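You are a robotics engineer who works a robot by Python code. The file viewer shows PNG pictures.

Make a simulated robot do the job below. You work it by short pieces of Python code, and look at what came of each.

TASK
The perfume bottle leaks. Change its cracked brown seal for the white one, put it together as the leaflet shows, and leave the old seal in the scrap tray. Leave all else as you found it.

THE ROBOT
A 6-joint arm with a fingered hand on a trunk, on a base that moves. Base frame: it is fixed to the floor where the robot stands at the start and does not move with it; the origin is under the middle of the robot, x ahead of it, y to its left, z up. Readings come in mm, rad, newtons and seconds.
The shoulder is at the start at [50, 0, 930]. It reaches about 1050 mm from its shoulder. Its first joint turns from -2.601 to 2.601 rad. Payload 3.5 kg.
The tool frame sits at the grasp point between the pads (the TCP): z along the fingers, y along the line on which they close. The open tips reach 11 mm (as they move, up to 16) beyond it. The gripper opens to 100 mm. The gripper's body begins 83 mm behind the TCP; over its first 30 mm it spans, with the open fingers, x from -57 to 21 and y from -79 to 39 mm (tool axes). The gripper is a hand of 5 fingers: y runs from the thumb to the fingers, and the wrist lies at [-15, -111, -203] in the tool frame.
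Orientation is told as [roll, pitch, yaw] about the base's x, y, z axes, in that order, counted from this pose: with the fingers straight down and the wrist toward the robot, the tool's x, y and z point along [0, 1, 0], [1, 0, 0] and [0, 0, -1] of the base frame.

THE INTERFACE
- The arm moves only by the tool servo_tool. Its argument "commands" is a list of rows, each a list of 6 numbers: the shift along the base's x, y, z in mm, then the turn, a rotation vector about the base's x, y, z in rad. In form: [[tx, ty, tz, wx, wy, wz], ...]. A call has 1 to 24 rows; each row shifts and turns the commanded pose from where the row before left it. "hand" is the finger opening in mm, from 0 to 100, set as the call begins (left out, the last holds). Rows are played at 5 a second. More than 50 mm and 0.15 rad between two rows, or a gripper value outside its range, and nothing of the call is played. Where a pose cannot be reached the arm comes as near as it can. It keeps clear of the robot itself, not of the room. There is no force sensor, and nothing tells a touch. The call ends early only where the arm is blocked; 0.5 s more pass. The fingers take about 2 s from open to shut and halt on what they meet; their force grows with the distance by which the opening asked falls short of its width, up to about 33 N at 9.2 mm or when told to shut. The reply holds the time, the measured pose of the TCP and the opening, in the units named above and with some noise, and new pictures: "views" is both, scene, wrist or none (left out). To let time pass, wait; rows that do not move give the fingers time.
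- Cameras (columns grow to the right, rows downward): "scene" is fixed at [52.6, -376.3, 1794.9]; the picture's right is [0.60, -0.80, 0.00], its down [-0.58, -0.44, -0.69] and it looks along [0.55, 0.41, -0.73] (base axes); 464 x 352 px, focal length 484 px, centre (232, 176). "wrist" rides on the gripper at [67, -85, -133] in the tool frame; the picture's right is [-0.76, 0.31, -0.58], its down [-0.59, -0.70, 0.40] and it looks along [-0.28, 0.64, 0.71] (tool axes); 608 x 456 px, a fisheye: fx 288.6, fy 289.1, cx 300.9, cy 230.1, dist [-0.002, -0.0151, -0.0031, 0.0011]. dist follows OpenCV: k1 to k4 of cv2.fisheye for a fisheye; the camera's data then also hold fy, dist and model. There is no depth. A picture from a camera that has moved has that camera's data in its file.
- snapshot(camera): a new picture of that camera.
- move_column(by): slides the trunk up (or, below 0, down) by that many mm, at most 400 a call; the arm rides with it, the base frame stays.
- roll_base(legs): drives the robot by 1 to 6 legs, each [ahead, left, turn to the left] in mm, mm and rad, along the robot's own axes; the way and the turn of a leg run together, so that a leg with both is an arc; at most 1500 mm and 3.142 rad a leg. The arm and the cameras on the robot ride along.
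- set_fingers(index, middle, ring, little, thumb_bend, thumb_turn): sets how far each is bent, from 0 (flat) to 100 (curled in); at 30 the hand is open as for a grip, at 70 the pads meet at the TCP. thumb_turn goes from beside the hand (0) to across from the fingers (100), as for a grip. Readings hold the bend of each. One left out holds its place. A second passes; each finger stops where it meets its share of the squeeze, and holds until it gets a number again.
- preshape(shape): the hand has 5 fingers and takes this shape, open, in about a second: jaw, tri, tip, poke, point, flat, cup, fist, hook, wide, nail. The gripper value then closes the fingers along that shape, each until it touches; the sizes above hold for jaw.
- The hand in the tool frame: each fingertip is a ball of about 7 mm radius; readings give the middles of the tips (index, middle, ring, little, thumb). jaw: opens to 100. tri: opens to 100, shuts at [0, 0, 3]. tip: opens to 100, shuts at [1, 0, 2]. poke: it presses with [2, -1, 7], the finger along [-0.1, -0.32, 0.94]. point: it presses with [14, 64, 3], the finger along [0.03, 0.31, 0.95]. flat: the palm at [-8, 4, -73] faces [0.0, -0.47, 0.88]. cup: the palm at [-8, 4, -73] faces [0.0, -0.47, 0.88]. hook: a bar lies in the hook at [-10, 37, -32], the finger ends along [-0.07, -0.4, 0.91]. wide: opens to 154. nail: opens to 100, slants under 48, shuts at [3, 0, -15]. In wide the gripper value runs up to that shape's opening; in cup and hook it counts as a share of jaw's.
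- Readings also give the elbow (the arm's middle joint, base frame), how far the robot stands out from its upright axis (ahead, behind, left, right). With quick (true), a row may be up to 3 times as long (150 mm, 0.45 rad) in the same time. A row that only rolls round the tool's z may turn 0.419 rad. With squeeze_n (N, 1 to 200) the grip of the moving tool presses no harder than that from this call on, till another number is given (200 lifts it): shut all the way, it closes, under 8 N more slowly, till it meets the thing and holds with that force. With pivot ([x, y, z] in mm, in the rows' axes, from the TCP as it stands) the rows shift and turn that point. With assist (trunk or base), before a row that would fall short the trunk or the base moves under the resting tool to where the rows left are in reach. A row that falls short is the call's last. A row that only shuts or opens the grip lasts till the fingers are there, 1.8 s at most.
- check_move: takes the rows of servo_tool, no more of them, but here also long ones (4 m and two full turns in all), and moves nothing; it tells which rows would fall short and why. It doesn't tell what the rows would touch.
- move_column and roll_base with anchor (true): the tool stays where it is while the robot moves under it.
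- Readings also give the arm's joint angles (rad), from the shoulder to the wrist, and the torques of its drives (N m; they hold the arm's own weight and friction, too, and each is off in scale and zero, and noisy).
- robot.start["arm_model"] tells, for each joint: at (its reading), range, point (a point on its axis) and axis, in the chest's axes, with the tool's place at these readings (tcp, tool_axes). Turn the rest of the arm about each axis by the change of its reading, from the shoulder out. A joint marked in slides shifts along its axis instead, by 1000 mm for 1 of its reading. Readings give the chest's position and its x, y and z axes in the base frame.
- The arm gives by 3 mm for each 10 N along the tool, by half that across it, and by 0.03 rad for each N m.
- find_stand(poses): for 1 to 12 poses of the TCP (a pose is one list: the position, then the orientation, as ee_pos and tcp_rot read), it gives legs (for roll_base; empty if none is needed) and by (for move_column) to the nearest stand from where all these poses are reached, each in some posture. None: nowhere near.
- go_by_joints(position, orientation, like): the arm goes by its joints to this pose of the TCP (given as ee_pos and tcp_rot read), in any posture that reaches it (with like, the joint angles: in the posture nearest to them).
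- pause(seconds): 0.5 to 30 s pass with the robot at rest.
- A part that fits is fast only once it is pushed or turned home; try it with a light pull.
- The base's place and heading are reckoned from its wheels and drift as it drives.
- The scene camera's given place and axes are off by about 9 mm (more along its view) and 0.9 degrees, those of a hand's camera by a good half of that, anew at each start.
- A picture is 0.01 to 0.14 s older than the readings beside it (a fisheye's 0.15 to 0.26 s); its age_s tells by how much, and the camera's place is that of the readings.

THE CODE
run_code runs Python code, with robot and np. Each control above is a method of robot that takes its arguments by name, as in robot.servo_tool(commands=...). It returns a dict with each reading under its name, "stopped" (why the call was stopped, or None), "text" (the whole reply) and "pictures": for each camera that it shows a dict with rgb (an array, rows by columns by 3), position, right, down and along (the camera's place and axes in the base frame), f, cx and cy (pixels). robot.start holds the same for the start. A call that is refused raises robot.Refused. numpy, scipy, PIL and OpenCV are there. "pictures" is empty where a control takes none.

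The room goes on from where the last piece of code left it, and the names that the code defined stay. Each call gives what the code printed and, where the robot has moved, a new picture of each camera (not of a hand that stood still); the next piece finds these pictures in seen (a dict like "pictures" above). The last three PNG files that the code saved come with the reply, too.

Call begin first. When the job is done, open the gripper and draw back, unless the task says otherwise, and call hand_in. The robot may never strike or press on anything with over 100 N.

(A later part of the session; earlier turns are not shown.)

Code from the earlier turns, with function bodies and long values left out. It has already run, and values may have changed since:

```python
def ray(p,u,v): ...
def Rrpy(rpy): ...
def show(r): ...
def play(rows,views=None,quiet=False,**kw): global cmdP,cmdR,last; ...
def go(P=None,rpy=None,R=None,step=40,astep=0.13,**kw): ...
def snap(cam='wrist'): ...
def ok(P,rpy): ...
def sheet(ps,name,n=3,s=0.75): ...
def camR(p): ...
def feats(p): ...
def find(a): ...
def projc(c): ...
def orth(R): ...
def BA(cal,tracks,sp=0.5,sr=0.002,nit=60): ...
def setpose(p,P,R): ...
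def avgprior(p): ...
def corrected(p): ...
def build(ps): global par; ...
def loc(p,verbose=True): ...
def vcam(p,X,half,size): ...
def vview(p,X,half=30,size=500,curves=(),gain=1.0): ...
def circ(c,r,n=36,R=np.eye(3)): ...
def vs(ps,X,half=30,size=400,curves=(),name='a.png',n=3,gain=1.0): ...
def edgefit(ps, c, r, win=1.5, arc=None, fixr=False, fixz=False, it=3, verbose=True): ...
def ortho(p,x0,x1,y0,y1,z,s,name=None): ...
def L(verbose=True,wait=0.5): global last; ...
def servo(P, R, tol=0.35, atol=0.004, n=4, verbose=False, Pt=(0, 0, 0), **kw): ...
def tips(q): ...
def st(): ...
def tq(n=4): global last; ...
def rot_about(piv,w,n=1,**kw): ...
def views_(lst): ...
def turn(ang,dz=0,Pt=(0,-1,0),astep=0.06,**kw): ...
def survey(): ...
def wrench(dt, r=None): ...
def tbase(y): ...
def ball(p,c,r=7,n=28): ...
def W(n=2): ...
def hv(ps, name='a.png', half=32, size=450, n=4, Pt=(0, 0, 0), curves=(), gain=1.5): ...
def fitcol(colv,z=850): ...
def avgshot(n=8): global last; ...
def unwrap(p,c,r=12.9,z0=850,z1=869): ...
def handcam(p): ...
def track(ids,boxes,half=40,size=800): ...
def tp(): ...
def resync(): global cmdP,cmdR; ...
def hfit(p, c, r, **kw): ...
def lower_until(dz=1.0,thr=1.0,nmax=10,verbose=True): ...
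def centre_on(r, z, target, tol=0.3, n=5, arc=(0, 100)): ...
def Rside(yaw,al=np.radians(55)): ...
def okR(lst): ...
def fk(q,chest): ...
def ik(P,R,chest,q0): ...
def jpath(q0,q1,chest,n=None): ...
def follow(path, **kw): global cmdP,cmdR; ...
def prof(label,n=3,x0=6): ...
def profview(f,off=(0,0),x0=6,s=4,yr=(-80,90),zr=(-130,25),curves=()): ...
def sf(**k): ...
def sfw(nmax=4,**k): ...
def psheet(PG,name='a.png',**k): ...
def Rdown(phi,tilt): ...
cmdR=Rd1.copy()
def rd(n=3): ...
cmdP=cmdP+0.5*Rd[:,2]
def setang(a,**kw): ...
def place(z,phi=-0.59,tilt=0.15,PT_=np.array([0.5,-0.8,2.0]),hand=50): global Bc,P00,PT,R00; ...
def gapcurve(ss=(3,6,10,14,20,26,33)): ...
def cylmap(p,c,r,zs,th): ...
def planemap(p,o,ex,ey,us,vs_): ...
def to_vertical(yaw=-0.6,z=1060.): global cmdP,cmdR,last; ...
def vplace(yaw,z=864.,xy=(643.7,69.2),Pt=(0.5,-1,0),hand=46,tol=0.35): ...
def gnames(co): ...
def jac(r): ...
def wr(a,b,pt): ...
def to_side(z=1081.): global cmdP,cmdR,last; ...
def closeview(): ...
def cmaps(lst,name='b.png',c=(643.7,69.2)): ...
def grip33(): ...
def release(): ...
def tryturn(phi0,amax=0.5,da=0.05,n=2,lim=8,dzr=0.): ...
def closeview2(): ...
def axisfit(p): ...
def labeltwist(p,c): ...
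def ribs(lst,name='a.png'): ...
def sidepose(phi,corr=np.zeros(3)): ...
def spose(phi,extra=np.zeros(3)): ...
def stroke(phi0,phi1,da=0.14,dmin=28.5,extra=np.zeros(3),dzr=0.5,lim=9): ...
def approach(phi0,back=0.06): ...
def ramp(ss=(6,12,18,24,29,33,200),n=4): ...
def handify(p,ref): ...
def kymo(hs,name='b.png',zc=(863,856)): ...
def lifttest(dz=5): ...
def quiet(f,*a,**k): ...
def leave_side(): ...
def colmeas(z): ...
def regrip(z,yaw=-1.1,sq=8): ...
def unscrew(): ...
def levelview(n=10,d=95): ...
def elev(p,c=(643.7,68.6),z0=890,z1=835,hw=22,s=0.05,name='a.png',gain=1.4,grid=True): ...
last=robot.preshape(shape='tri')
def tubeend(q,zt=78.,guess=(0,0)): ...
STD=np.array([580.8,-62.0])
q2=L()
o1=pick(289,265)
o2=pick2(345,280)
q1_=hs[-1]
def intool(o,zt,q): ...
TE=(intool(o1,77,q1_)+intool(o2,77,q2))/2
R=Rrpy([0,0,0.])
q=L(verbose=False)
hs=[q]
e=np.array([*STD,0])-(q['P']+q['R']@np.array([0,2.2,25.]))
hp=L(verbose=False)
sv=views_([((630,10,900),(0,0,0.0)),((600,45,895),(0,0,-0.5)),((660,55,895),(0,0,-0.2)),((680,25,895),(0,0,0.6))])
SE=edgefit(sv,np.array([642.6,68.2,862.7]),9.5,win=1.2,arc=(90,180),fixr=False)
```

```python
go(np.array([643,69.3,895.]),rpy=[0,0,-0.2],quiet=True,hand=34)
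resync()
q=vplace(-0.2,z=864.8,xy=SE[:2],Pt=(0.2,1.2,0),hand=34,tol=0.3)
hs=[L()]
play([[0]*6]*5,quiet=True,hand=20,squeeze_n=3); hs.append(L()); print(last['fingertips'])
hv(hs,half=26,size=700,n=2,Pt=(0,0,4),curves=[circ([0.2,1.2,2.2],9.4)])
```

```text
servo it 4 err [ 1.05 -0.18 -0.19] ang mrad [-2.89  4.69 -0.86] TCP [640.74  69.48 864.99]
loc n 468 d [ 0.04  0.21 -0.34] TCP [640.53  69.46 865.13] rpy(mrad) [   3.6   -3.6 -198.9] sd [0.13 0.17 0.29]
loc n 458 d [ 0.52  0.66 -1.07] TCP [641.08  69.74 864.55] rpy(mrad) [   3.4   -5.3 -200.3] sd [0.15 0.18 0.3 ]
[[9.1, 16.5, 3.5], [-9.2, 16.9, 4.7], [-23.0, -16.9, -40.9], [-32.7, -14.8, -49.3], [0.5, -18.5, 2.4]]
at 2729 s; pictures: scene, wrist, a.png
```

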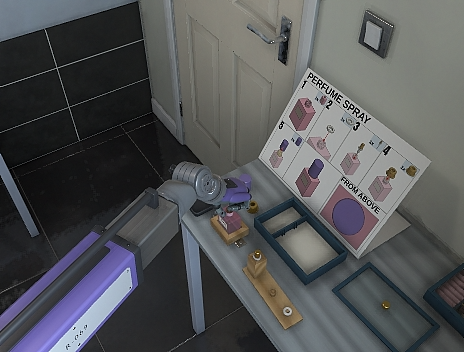

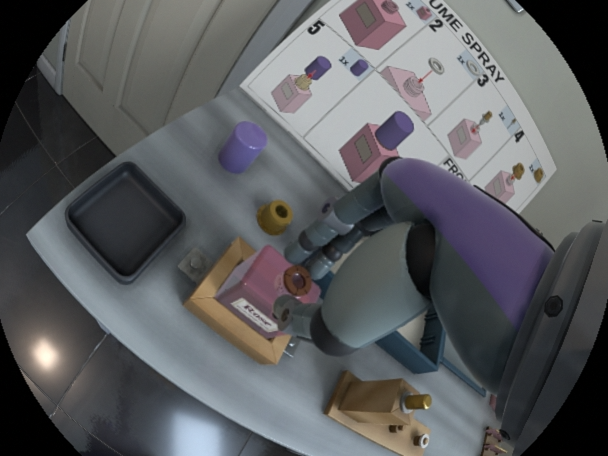

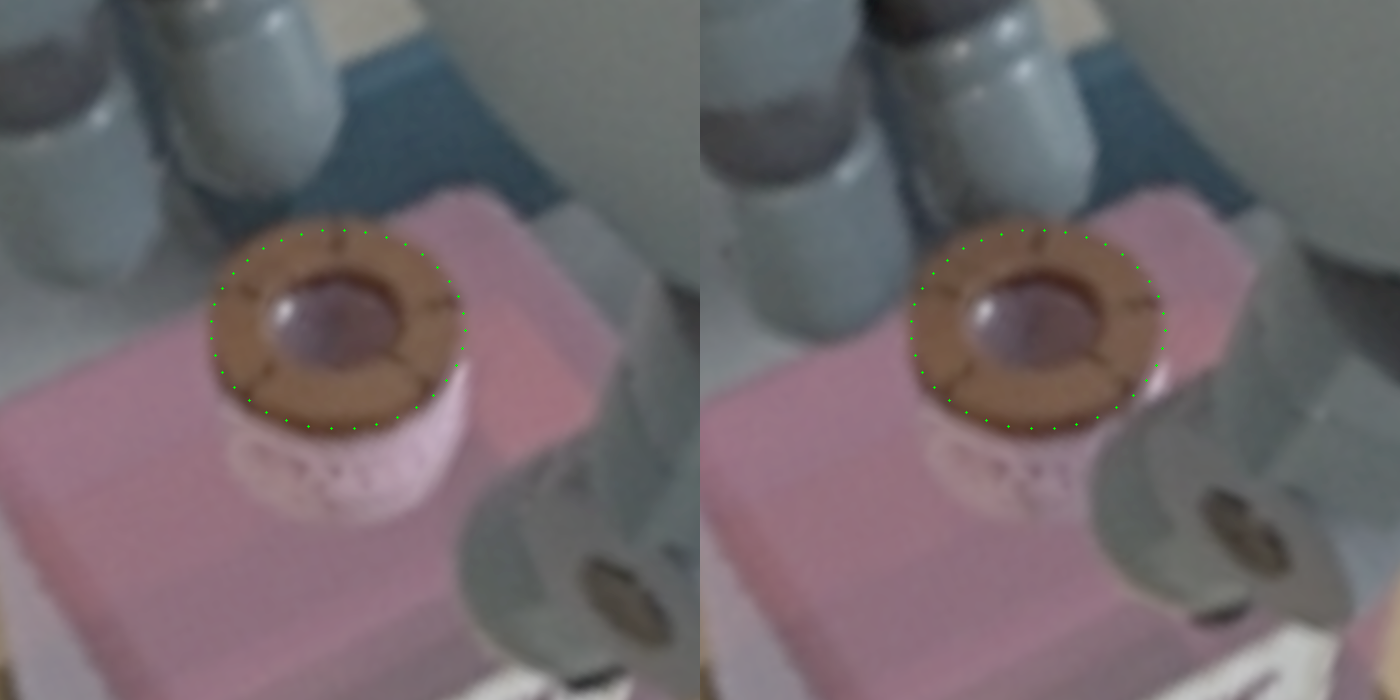

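```python
hs=[]
play([[0]*6]*10,quiet=True,hand=0,squeeze_n=3); hs.append(snap()); print(last['fingertips'],last['finger_gap'])
go(cmdP+[0,0,3],R=cmdR,quiet=True,step=1); hs.append(snap()); print(last['fingertips'],last['finger_gap'])
go(cmdP+[0,0,5],R=cmdR,quiet=True,step=2); hs.append(snap()); print(last['fingertips'],last['finger_gap'])
hv(hs,half=24,size=530,n=3,Pt=(0,0,6))
```

```text
[[9.0, 11.9, 4.7], [-7.7, 12.9, 4.2], [-23.3, -19.1, -48.8], [-32.3, -16.7, -55.2], [-0.1, -14.0, 2.1]] 12.2
[[9.0, 11.9, 4.7], [-9.1, 11.2, 3.6], [-23.1, -18.2, -48.1], [-31.7, -16.3, -55.9], [1.0, -14.3, 3.3]] 11.3
[[9.3, 12.8, 2.6], [-9.1, 11.2, 3.6], [-23.1, -18.2, -48.1], [-31.7, -16.3, -55.9], [-0.1, -14.2, 3.7]] 10.7
at 2733 s; pictures: scene, wrist, a.png
```

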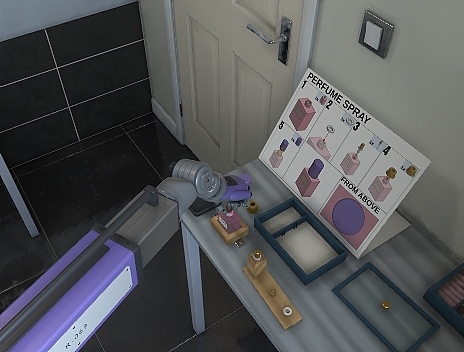

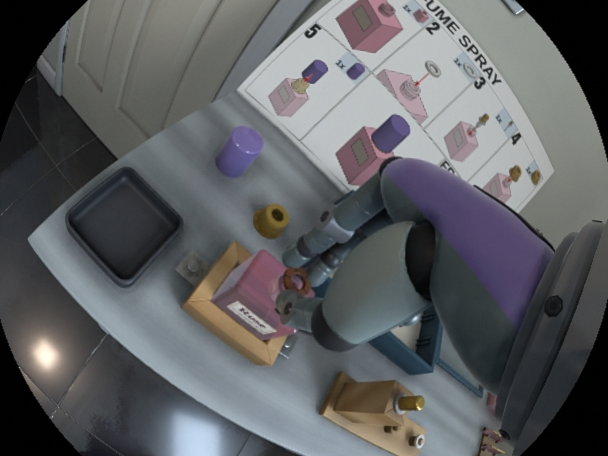

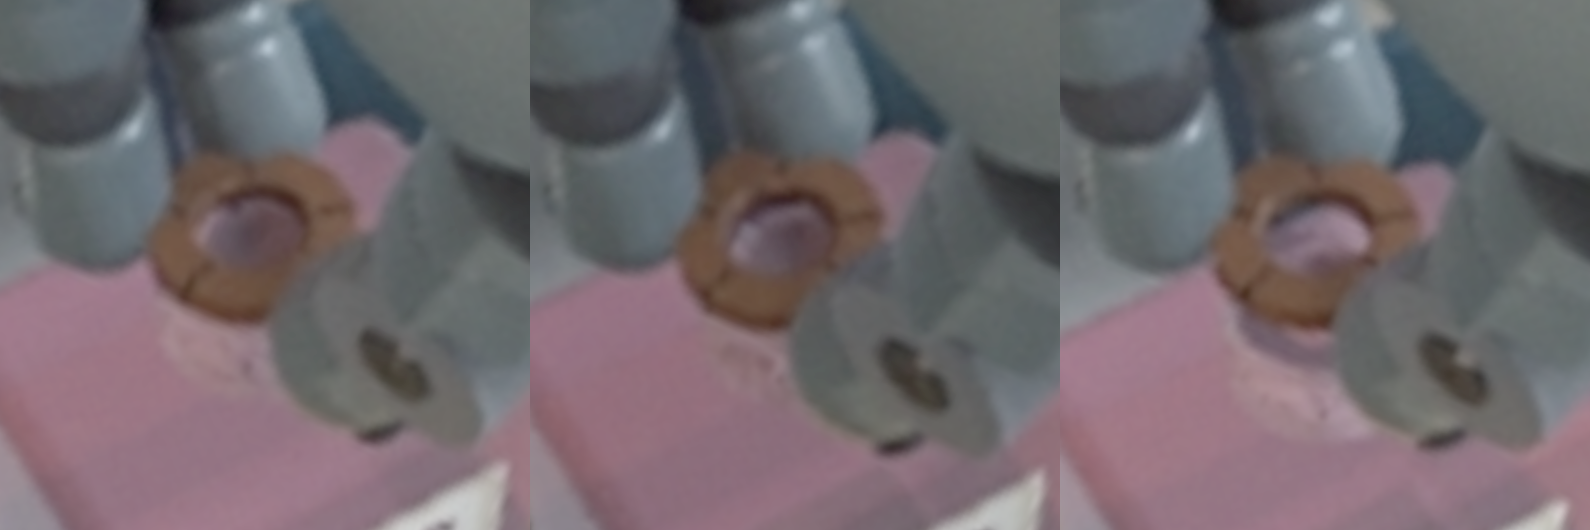

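```python
go(cmdP+[0,0,20],R=cmdR,quiet=True,step=6)
go(np.array([665,188,cmdP[2]]),rpy=[0,0,-0.2],quiet=True,step=15)
go(np.array([665,188,835.]),R=cmdR,quiet=True,step=15)
q=L()
vs([q],np.array([665,188,790.]),half=70,size=800,n=1,gain=1.6,curves=[circ([665,188,782],10),circ([665,188,782],35)])
```

```text
loc n 317 d [-1.01 -0.37 -0.38] TCP [662.61 187.77 836.96] rpy(mrad) [   2.7    3.2 -198.2] sd [0.35 0.27 0.42]
at 2738 s; pictures: scene, wrist, a.png
```

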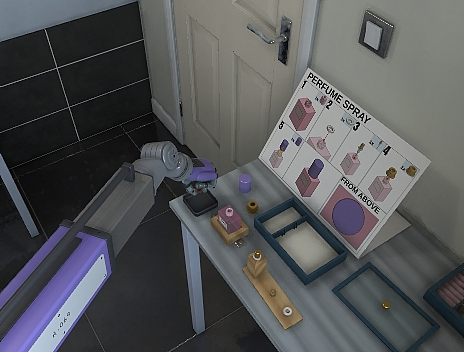

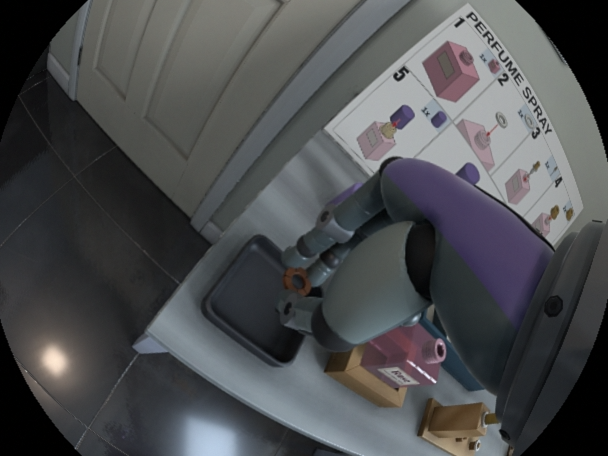

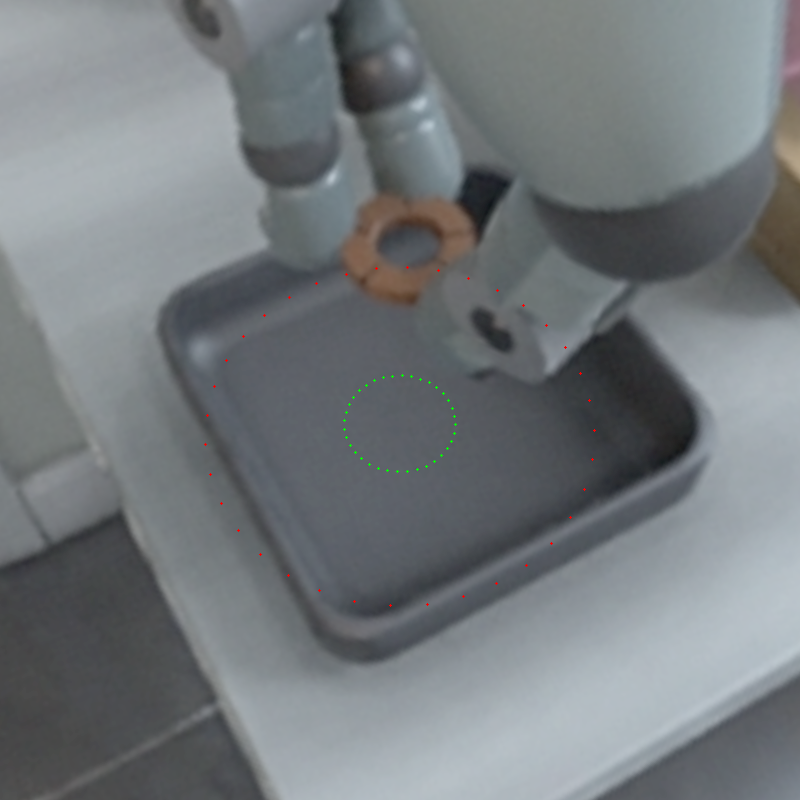

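```python
resync()
go(np.array([666,183,800.]),R=cmdR,quiet=True,step=10)
print(lower_until(dz=1.3,thr=0.9,nmax=8))
go(cmdP+[0,0,0.8],R=cmdR,quiet=True)
play([[0]*6]*6,quiet=True,hand=24); h1=snap()
go(cmdP+[0,0,25],R=cmdR,quiet=True,step=8)
go(cmdP+[0,0,85],R=cmdR,quiet=True,step=25); h2=L()
vs([h1,h2],np.array([666,183,785.]),half=55,size=700,n=2,gain=1.6)
```

```text
0 796.6 [ 0.04 -0.27 -0.09]
1 796.0 [ 0.69 -0.48 -2.49]
True
loc n 325 d [ 0.35 -1.02  0.19] TCP [667.35 182.88 905.93] rpy(mrad) [   2.2    2.4 -198.3] sd [0.26 0.24 0.32]
at 2752 s; pictures: scene, wrist, a.png
```

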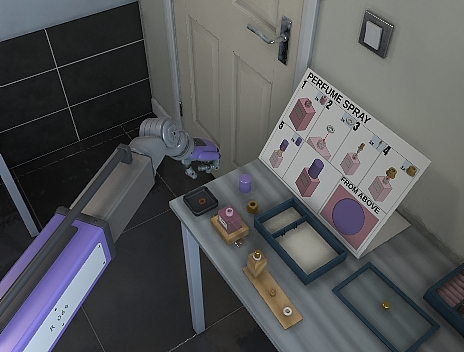

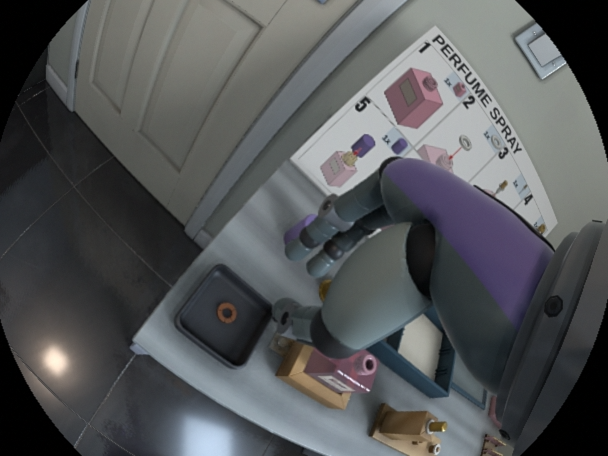

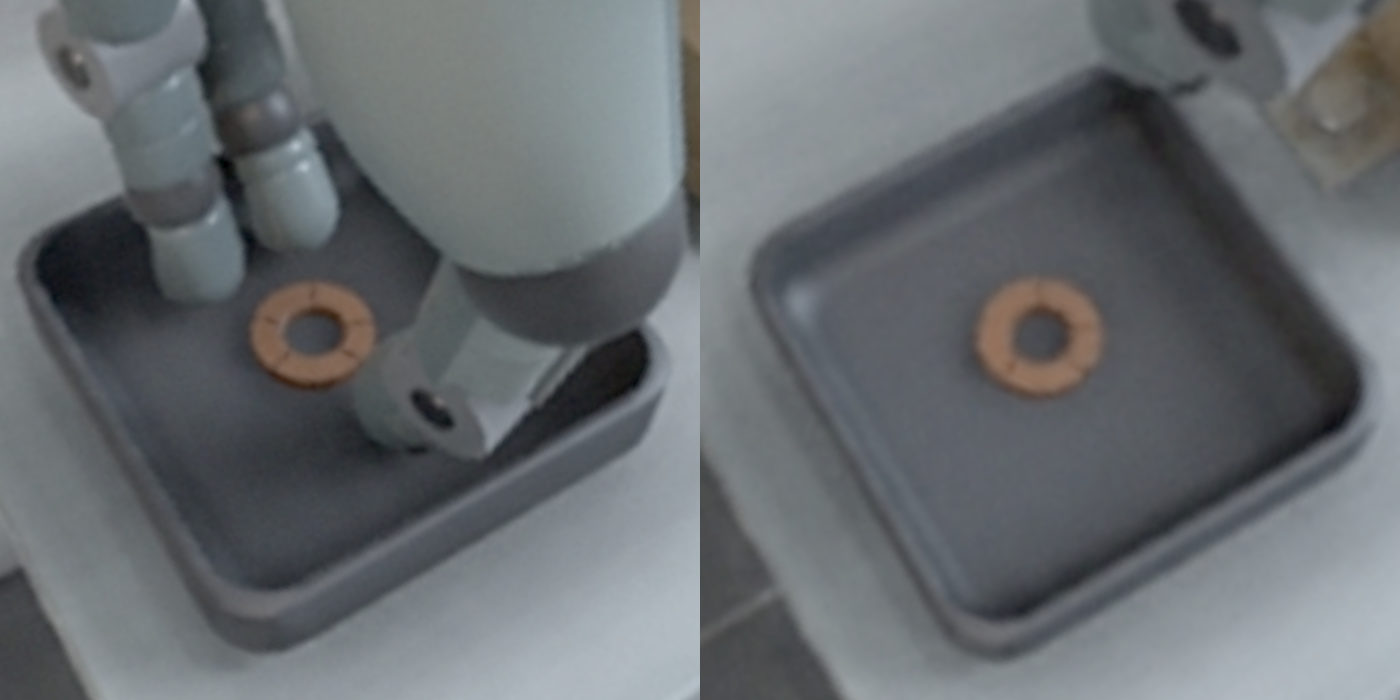

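```python
go(np.array([660,100,915.]),rpy=[0,0,-0.2],quiet=True,hand=60); resync()
nv=quiet(views_,[((660,55,895),(0,0,-0.2)),((600,45,895),(0,0,-0.5)),((630,10,900),(0,0,0.0)),((680,25,895),(0,0,0.6))])
NK=edgefit(nv,np.array([642.8,68.5,859.7]),4.6,win=1.0,arc=(0,180),fixr=False)
NK2=edgefit(nv,np.array([642.8,68.5,859.5]),8.8,win=1.0,arc=(100,180),fixr=False)
vs(nv,np.array([642.6,68.2,858]),half=16,size=400,name='b.png',n=4,gain=1.4,curves=[circ(NK[:3],NK[3]),circ(NK2[:3],NK2[3])])
go(np.array([640,0,935.]),rpy=[0,0,0.2],quiet=True)
go(np.array([545,-190,935.]),rpy=[0,0,0.0],quiet=True)
go(np.array([545,-200,850.]),rpy=[0,0,0.0],quiet=True)
wv=views_([((545,-200,835),(0,0,0.0)),((520,-200,832),(0,0,-0.5)),((560,-170,835),(0,0,-0.8)),((570,-215,835),(0,0,0.5))])
WS=edgefit(wv,np.array([535.2,-181.2,800.3]),9.5,win=1.5,arc=(90,180),fixr=False)
vs(wv,np.array([535.2,-181.2,798]),half=18,size=500,name='a.png',n=4,gain=1.3,curves=[circ(WS[:3],WS[3])])
```

```text
4 steps; last: loc n 296 d [-0.43  0.29 -1.31] TCP [680.22  24.96 893.59] rpy(mrad) [  1.6   2.3 594.6] sd [0.11 0.14 0.23]
circle [642.61  68.75 858.86   5.24] n 240 mad 0.143
circle [643.02  68.82 859.4    9.03] n 108 mad 0.133
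loc n 265 d [-1.    0.85 -0.29] TCP [ 545.16 -200.36  835.24] rpy(mrad) [ 1.1 -4.2 -0.9] sd [0.09 0.16 0.18]
loc n 57 d [-0.54  0.01 -0.33] TCP [ 520.2  -200.36  832.24] rpy(mrad) [   1.3    0.5 -498.6] sd [0.18 0.18 0.23]
loc n 46 d [-0.15  0.2   0.43] TCP [ 559.95 -169.82  835.29] rpy(mrad) [  -2.5   -2.1 -804.9] sd [0.27 0.25 0.36]
loc n 539 d [-0.02 -0.08 -0.46] TCP [ 570.3  -216.95  835.1 ] rpy(mrad) [  6.2  -1.9 500.2] sd [0.12 0.17 0.23]
circle [ 535.15 -181.17  800.72    9.51] n 124 mad 0.1
at 2773 s; pictures: scene, wrist, b.png, a.png
```

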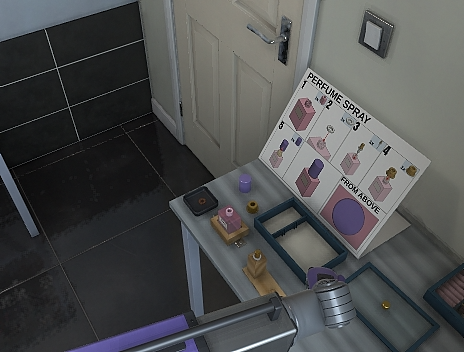

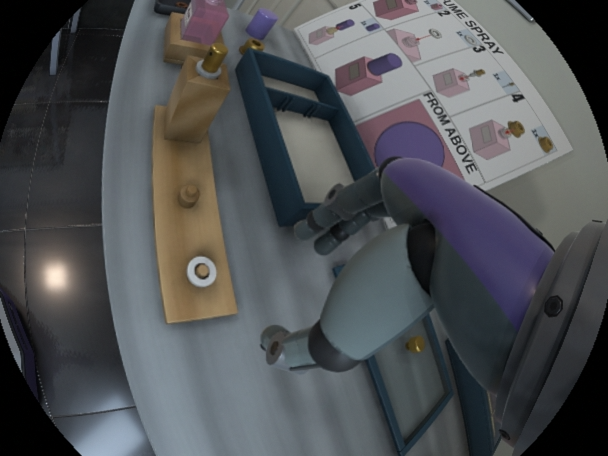

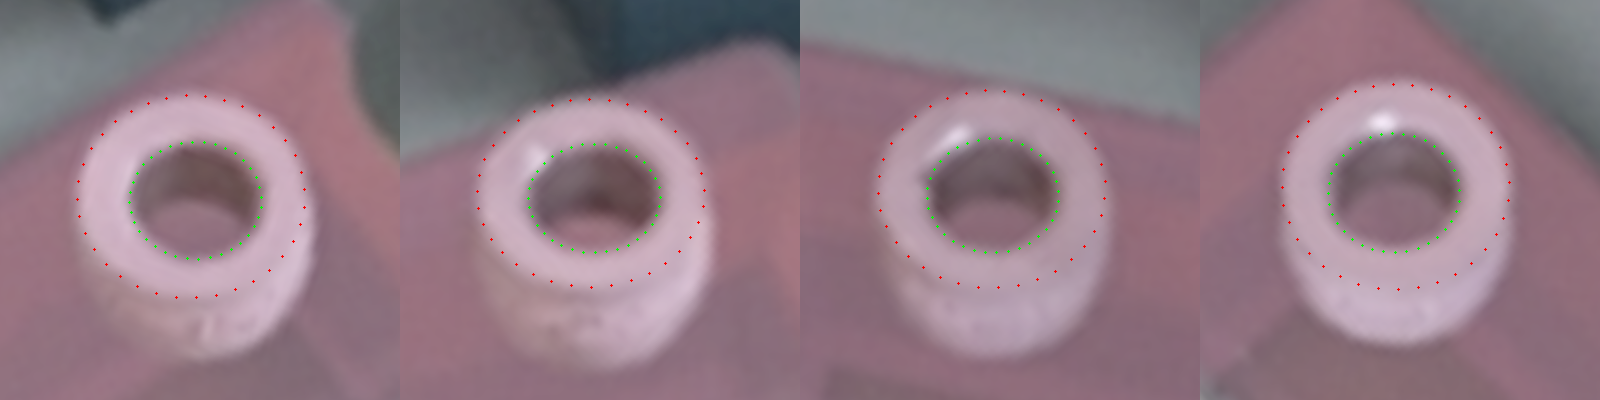

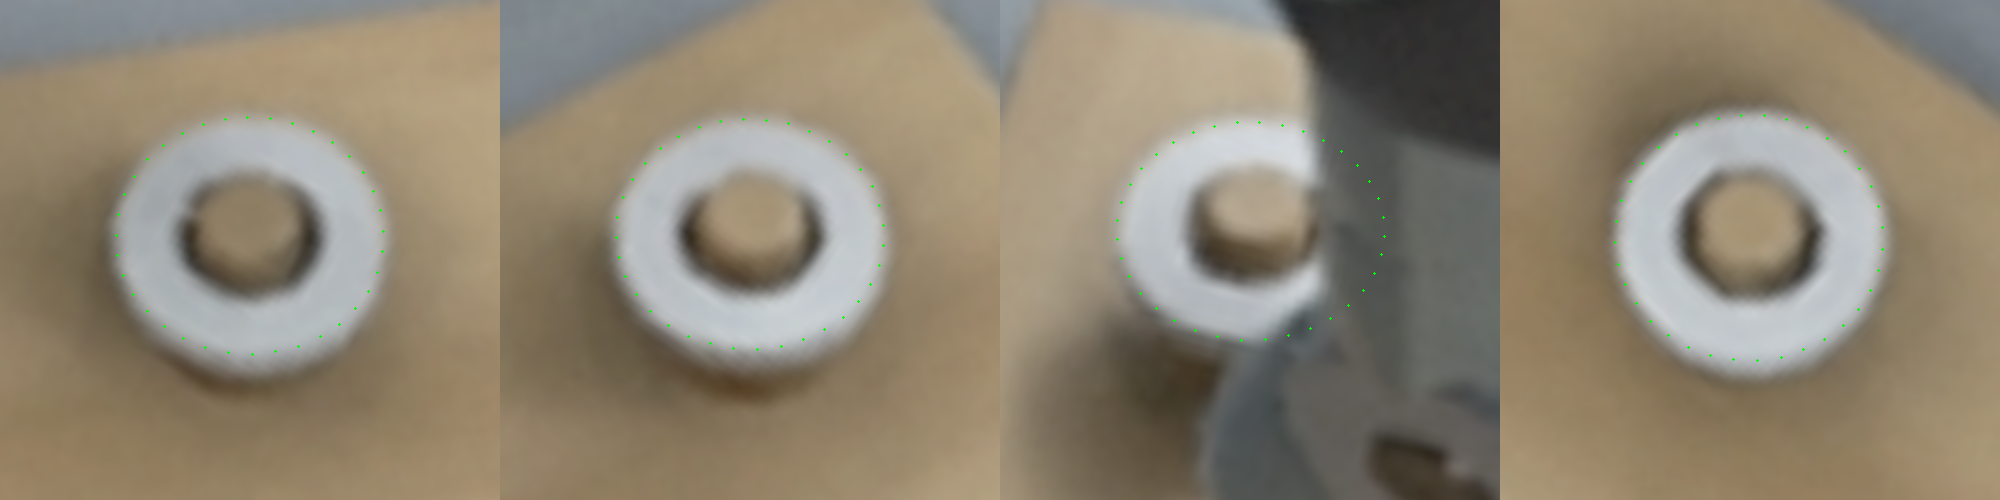

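```python
go(np.array([535.2,-181.2,832.]),rpy=[0,0,0.2],quiet=True,hand=34); resync()
q=vplace(0.2,z=802.9,xy=WS[:2],Pt=(0.0,1.8,0),hand=34,tol=0.35)
hs=[L()]
play([[0]*6]*5,quiet=True,hand=20,squeeze_n=3); hs.append(L()); print(last['fingertips'])
hv(hs,half=26,size=700,n=2,Pt=(0,0,4),curves=[circ([0.0,1.8,2.2],9.5)],gain=1.3)
```

```text
servo it 4 err [0.18 0.13 0.05] ang mrad [-2.99 -0.34  2.28] TCP [ 533.2  -181.65  802.85]
loc n 296 d [ 0.61 -0.23 -1.11] TCP [ 533.38 -181.78  802.74] rpy(mrad) [  3.3  -0.6 198.2] sd [0.17 0.28 0.41]
loc n 315 d [ 0.32 -0.31 -0.79] TCP [ 533.05 -181.63  802.96] rpy(mrad) [  3.5   0.1 197.9] sd [0.16 0.26 0.3 ]
[[8.7, 16.9, 3.8], [-8.4, 17.9, 3.5], [-23.6, -16.3, -40.5], [-33.1, -16.1, -47.8], [0.5, -18.1, 3.1]]
at 2783 s; pictures: scene, wrist, a.png
```

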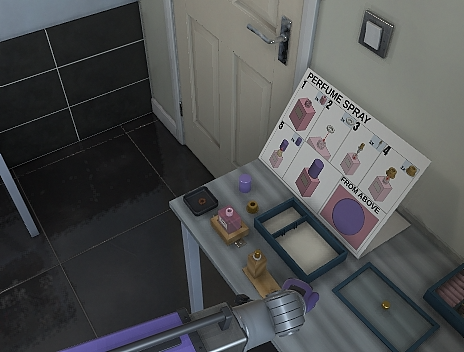

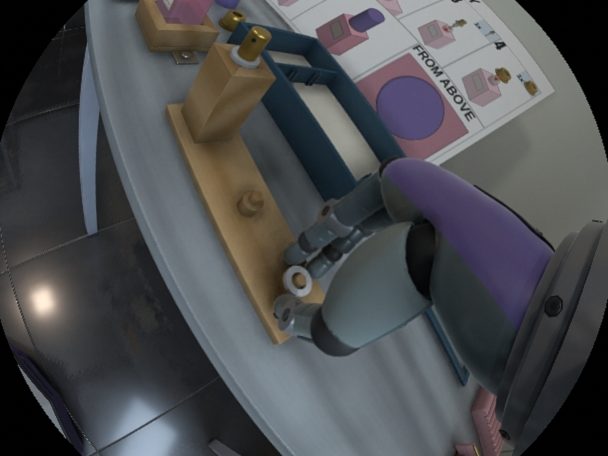

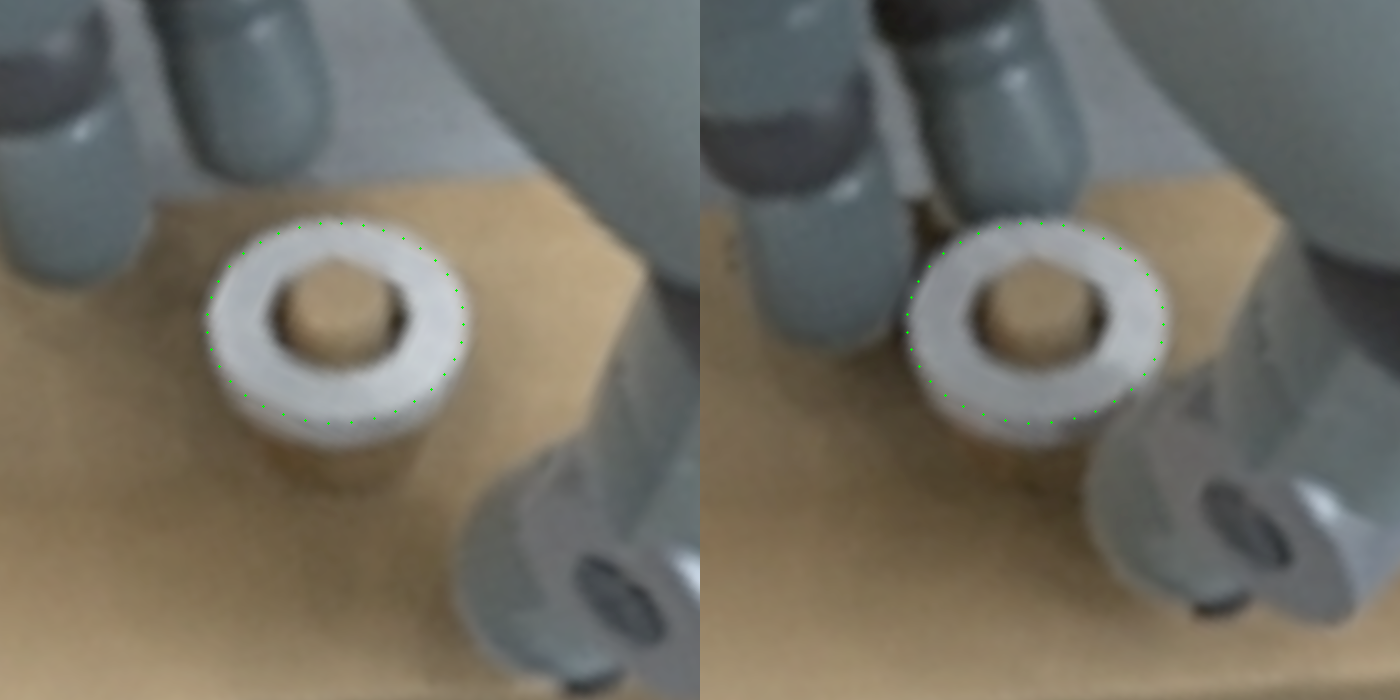

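```python
hs=[]
play([[0]*6]*10,quiet=True,hand=0,squeeze_n=2.5); hs.append(L(verbose=False)); print(last['fingertips'],last['finger_gap'],hs[-1]['P'])
go(cmdP+[0,0,3],R=cmdR,quiet=True,step=1); hs.append(snap()); print(last['fingertips'],last['finger_gap'])
go(cmdP+[0,0,7],R=cmdR,quiet=True,step=2); hs.append(snap()); print(last['fingertips'],last['finger_gap'])
hv(hs,half=24,size=530,n=3,Pt=(0,0,6),gain=1.3,curves=[circ([0.0,1.8,2.2],9.5),circ([0.0,1.8,2.2],5)])
```

```text
[[9.5, 12.8, 4.0], [-8.9, 13.9, 3.4], [-23.2, -17.8, -45.9], [-32.8, -16.8, -53.9], [-0.1, -13.8, 2.0]] 13.6 [ 533.35 -181.18  802.25]
[[9.5, 12.8, 4.0], [-8.9, 13.9, 3.4], [-23.2, -17.8, -45.9], [-32.8, -16.8, -53.9], [-0.1, -13.8, 2.0]] 13.6
[[9.5, 12.8, 4.0], [-8.9, 13.9, 3.4], [-23.2, -17.8, -45.9], [-32.8, -16.8, -53.9], [-0.1, -13.8, 2.0]] 13.6
at 2788 s; pictures: scene, wrist, a.png
```

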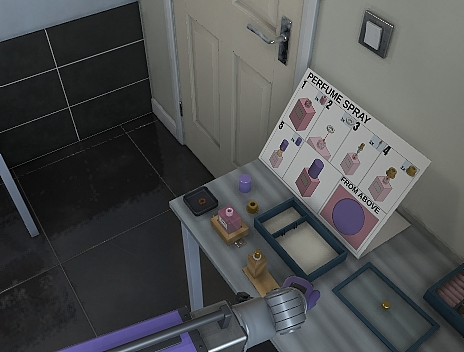

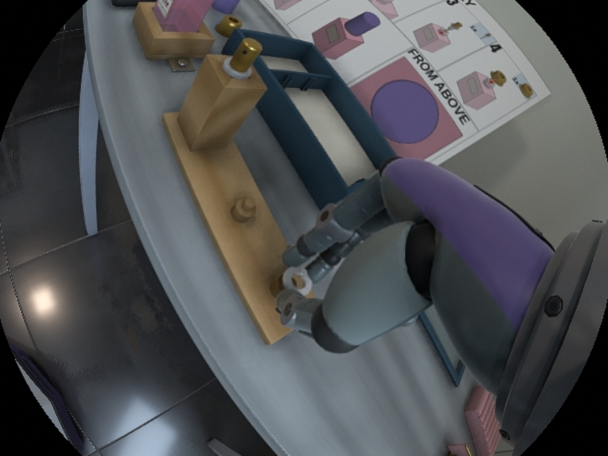

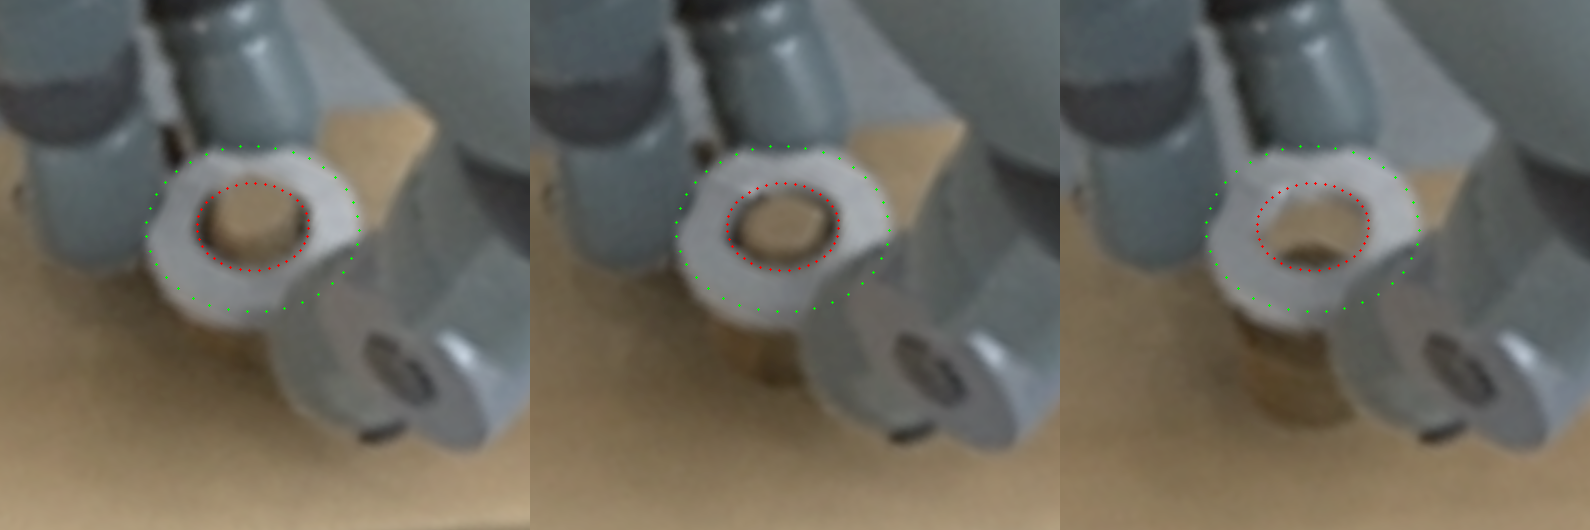

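```python
go(np.array([cmdP[0],cmdP[1],915.]),R=cmdR,quiet=True,step=15)
go(np.array([641,68.8,915.]),rpy=[0,0,0.0],quiet=True,step=18)
NXY=np.array([642.75,68.78])
R=Rrpy([0,0,0.]); SP=np.array([0.0,1.8,2.1])
go(np.array([*NXY,885.])-R@SP,R=R,quiet=True,step=10); resync()
q0=L()
print(edgefit([q0],np.array([*NXY,858.9]),5.24,win=1.0,arc=(0,180),fixr=True,fixz=True))
print(hfit(q0,SP,5.0,win=1.0,arc=(0,180),fixr=True,fixz=True))
go(np.array([*NXY,868.])-R@SP,R=R,quiet=True,step=5)
servo(np.array([*NXY,866.5]),R,tol=0.3,Pt=SP,n=6)
q=L()
hv([q0,q],half=24,size=700,n=2,Pt=(0,0,8),gain=1.3,curves=[circ(SP,9.5),circ(SP,5)])
```

```text
loc n 499 d [ 0.19  0.39 -1.47] TCP [640.7   68.02 885.75] rpy(mrad) [-3.3  4.1  0.9] sd [0.1  0.13 0.26]
circle [642.71  69.06 858.9    5.24] n 59 mad 0.218
[642.71  69.06 858.9    5.24]
[-0.23  1.77  2.1   5.  ]
servo it 6 err [ 0.61 -0.33 -0.15] ang mrad [-0.57 -1.98 -2.92] TCP [640.34  69.1  868.75]
loc n 482 d [ 0.07  0.29 -1.67] TCP [641.03  69.52 867.94] rpy(mrad) [-0.4 -0.2  1.1] sd [0.15 0.18 0.3 ]
at 2804 s; pictures: scene, wrist, a.png
```

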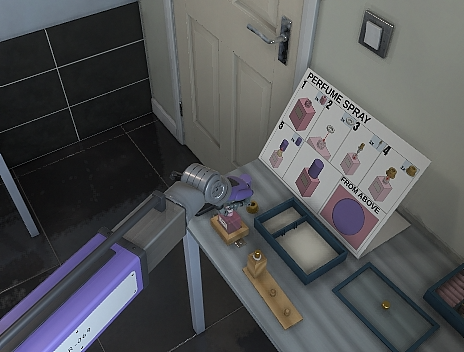

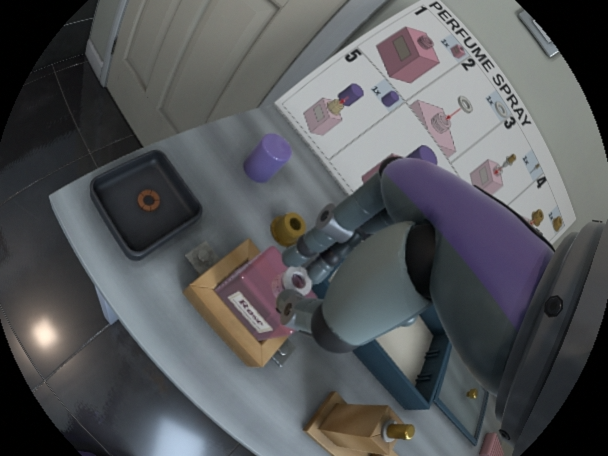

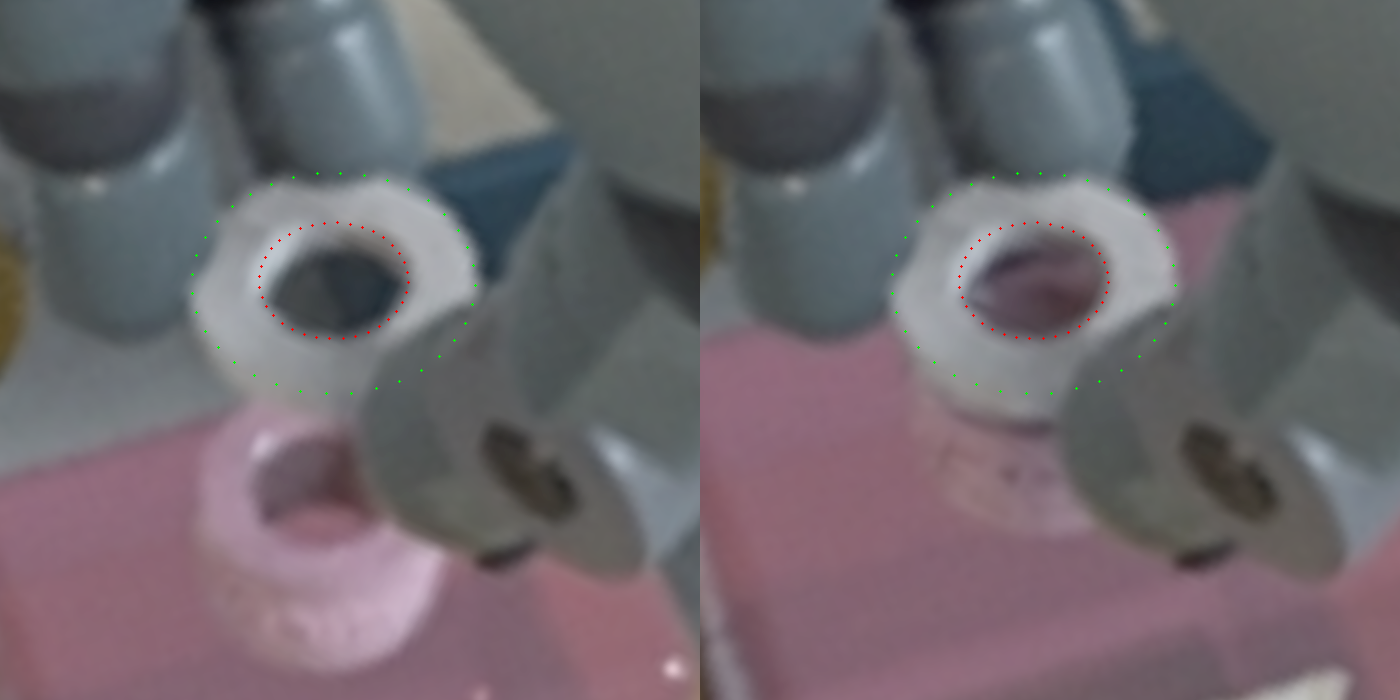

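```python
SP=np.array([-0.2,1.8,2.1]); tgt=np.array([642.75,68.85,862.6])
for i in range(5):
    q=L(verbose=False); e=tgt-(q['P']+q['R']@SP); print(e.round(2))
    if np.linalg.norm(e[:2])<0.45 and abs(e[2])<0.5: break
    go(cmdP+np.array([0.7*e[0],0.7*e[1],max(e[2]*0.9,-2.2)]),R=cmdR,quiet=True)
play([[0]*6]*6,quiet=True,hand=26); h1=L(verbose=False)
go(cmdP+[0,0,12],R=cmdR,quiet=True,step=3)
go(cmdP+[0,0,20],R=cmdR,quiet=True,step=10,hand=60); resync()
sv=quiet(views_,[((660,55,895),(0,0,-0.2)),((600,45,895),(0,0,-0.5)),((630,10,900),(0,0,0.0)),((680,25,895),(0,0,0.6))])
SE=edgefit(sv,np.array([642.75,68.8,862.6]),9.5,win=1.2,arc=(90,180),fixr=False)
vs(sv,np.array([642.6,68.2,860]),half=16,size=400,name='a.png',n=4,gain=1.3,curves=[circ(SE[:3],SE[3]),circ([*NXY,848],8.8)])
```

```text
[-0.3  -0.59 -3.26]
[ 0.82  0.07 -1.28]
[-0.63  0.02 -0.7 ]
[-0.53 -0.07  0.04]
[-0.02  0.39 -0.13]
4 steps; last: loc n 282 d [ 0.14  1.2  -1.3 ] TCP [681.63  24.41 894.64] rpy(mrad) [  3.1  -0.5 601.7] sd [0.11 0.15 0.23]
circle [642.13  68.86 862.91   9.53] n 124 mad 0.087
at 2820 s; pictures: scene, wrist, a.png
```

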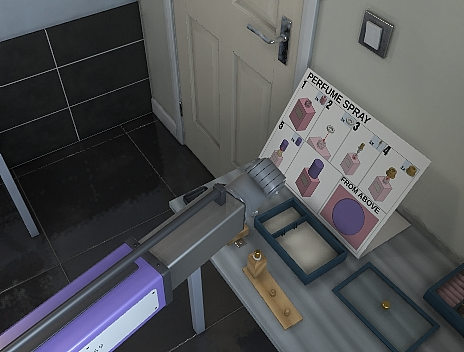

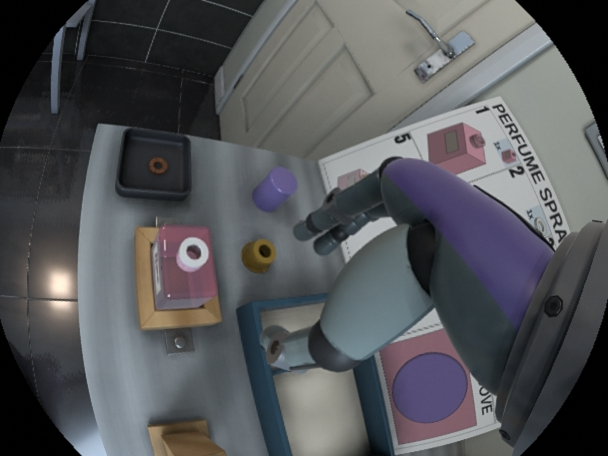

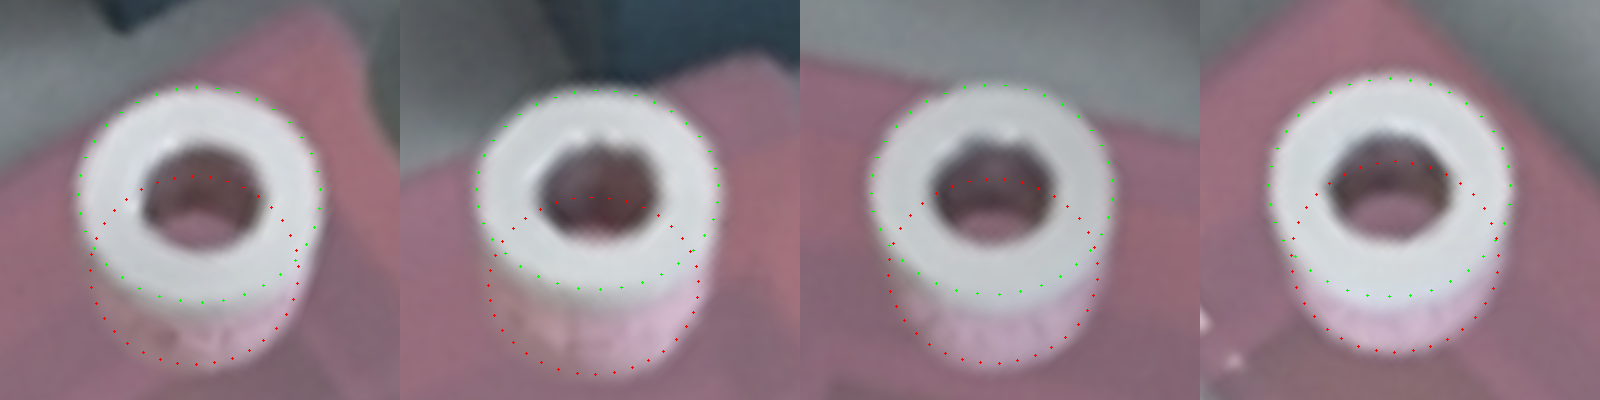

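```python
go(np.array([640,0,915.]),rpy=[0,0,0.3],quiet=True)
pv2=quiet(views_,[((610,-100,900),(0,0,0.5)),((565,-115,900),(0,0,0.0)),((540,-85,900),(0,0,-0.4)),((600,-70,905),(0,0,-0.1))])
f1=edgefit(pv2,np.array([*STD,850.]),9.55,win=1.5,arc=(40,110),fixr=True)
f2=edgefit(pv2,np.array([*STD,870.]),6.3,win=1.5,arc=(80,180),fixr=True)
vs(pv2,np.array([*STD,858]),half=20,size=400,name='b.png',n=4,gain=1.3,curves=[circ(f1[:3],f1[3]),circ(f2[:3],f2[3])])
PXY2=0.4*f1[:2]+0.6*f2[:2]
go(np.array([*PXY2,900.]),rpy=[0,0,0.2],quiet=True,hand=34); resync()
q=vplace(0.2,z=865.8,xy=PXY2,Pt=(0.0,2.2,0),hand=34)
q=L()
hv([q],half=32,size=700,n=1,Pt=(0,0,6),curves=[circ([0.0,2.2,13.6],9.6)])
```

```text
4 steps; last: loc n 529 d [-0.51 -0.18  0.17] TCP [600.42 -69.88 904.37] rpy(mrad) [ -3.2  -2.3 -97. ] sd [0.09 0.14 0.21]
circle [581.04 -61.09 852.2    9.55] n 96 mad 0.105
circle [581.28 -61.09 869.99   6.3 ] n 130 mad 0.21
servo it 4 err [ 0.34 -0.15 -0.66] ang mrad [-2.83  0.34 -0.34] TCP [578.69 -61.38 866.45]
loc n 638 d [-0.12 -1.27  0.06] TCP [578.72 -61.44 866.41] rpy(mrad) [  2.7  -1.  200.6] sd [0.08 0.17 0.22]
at 2836 s; pictures: scene, wrist, b.png, a.png
```

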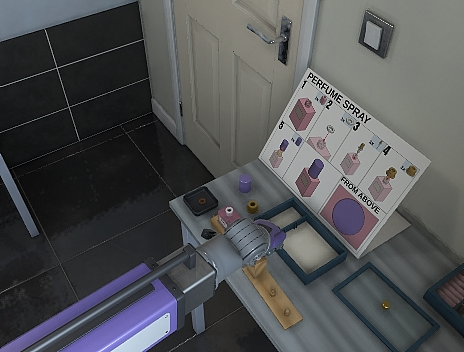

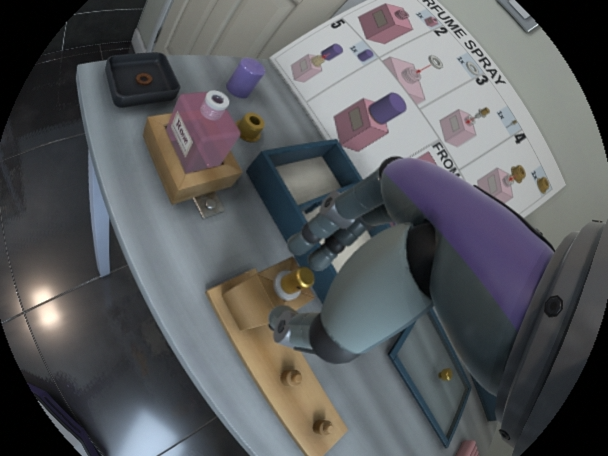

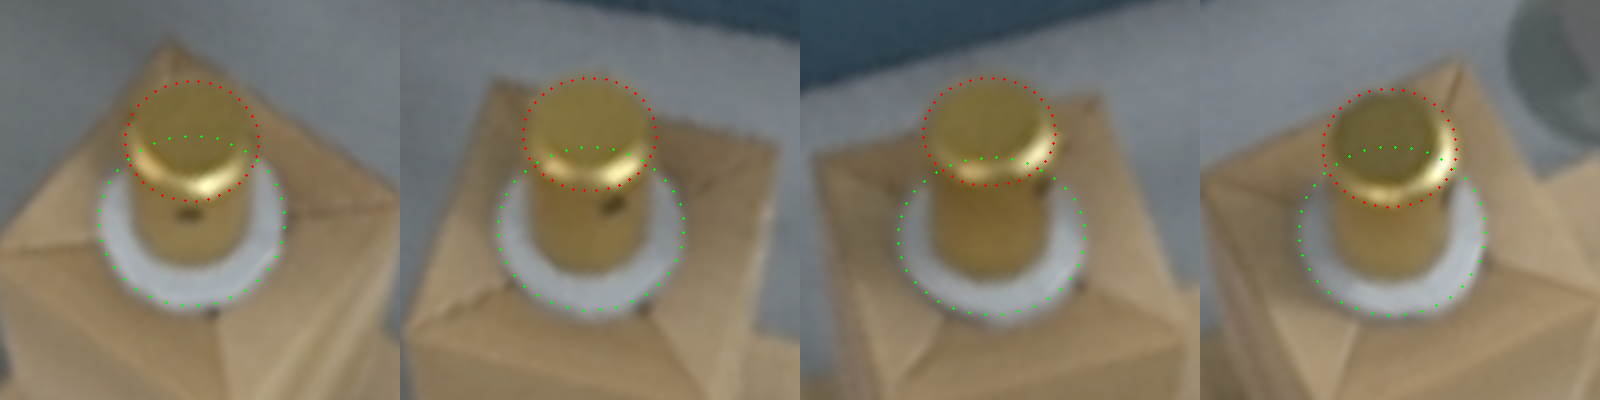

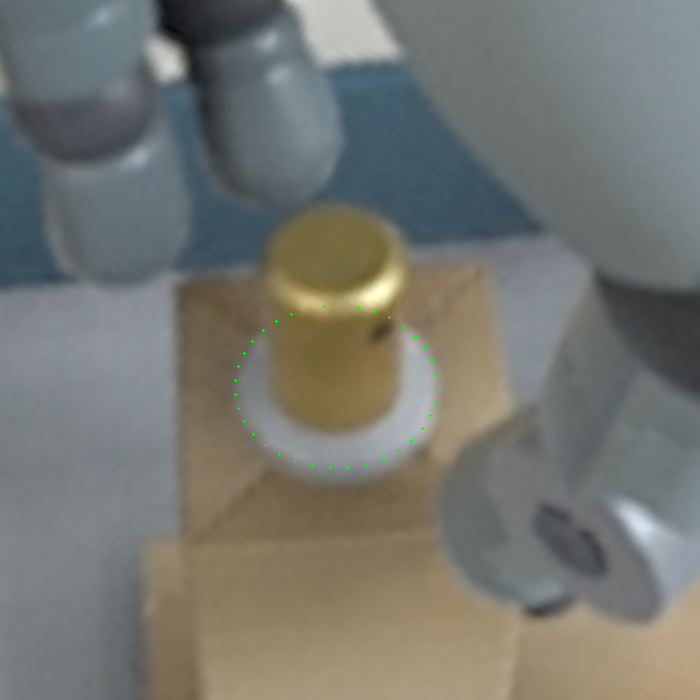

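```python
play([[0]*6]*5,quiet=True,hand=18)
play([[0]*6]*10,quiet=True,hand=0,squeeze_n=5); h0=L(); print(last['fingertips'])
go(cmdP+[0,0,10],R=cmdR,quiet=True,step=2.5); h1=snap()
go(cmdP+[0,0,65],R=cmdR,quiet=True,step=7); h2=snap()
go(cmdP+[0,0,25],R=cmdR,quiet=True,step=10)
R=Rrpy([0,0,-0.38]); 
go(np.array([642.4,68.8,966.])-R@np.array([0,2.2,0]),R=R,quiet=True,step=15,astep=0.08); resync()
q=avgshot(4)
hv([h0,h1,h2],half=45,size=500,n=3,Pt=(0,0,30),name='b.png')
pick=vs([q],q['P']+q['R']@np.array([0,2.2,88.]),half=24,size=800,n=1,gain=1.3,curves=[circ([642.4,68.8,862.8],5.0)])
```

```text
loc n 606 d [-0.04 -1.14 -0.12] TCP [578.74 -61.4  866.37] rpy(mrad) [  2.5  -1.4 200.3] sd [0.08 0.16 0.2 ]
[[8.6, 13.1, 3.6], [-9.0, 8.4, 3.7], [-22.7, -18.1, -48.0], [-31.9, -17.0, -56.1], [0.1, -9.9, 2.9]]
noise 5.510936498548801
loc n 513 d [-0.35  0.24 -0.17] TCP [641.48  69.02 965.6 ] rpy(mrad) [  -3.8   -2.  -377.7] sd [0.15 0.15 0.25]
at 2851 s; pictures: scene, wrist, b.png, a.png
```

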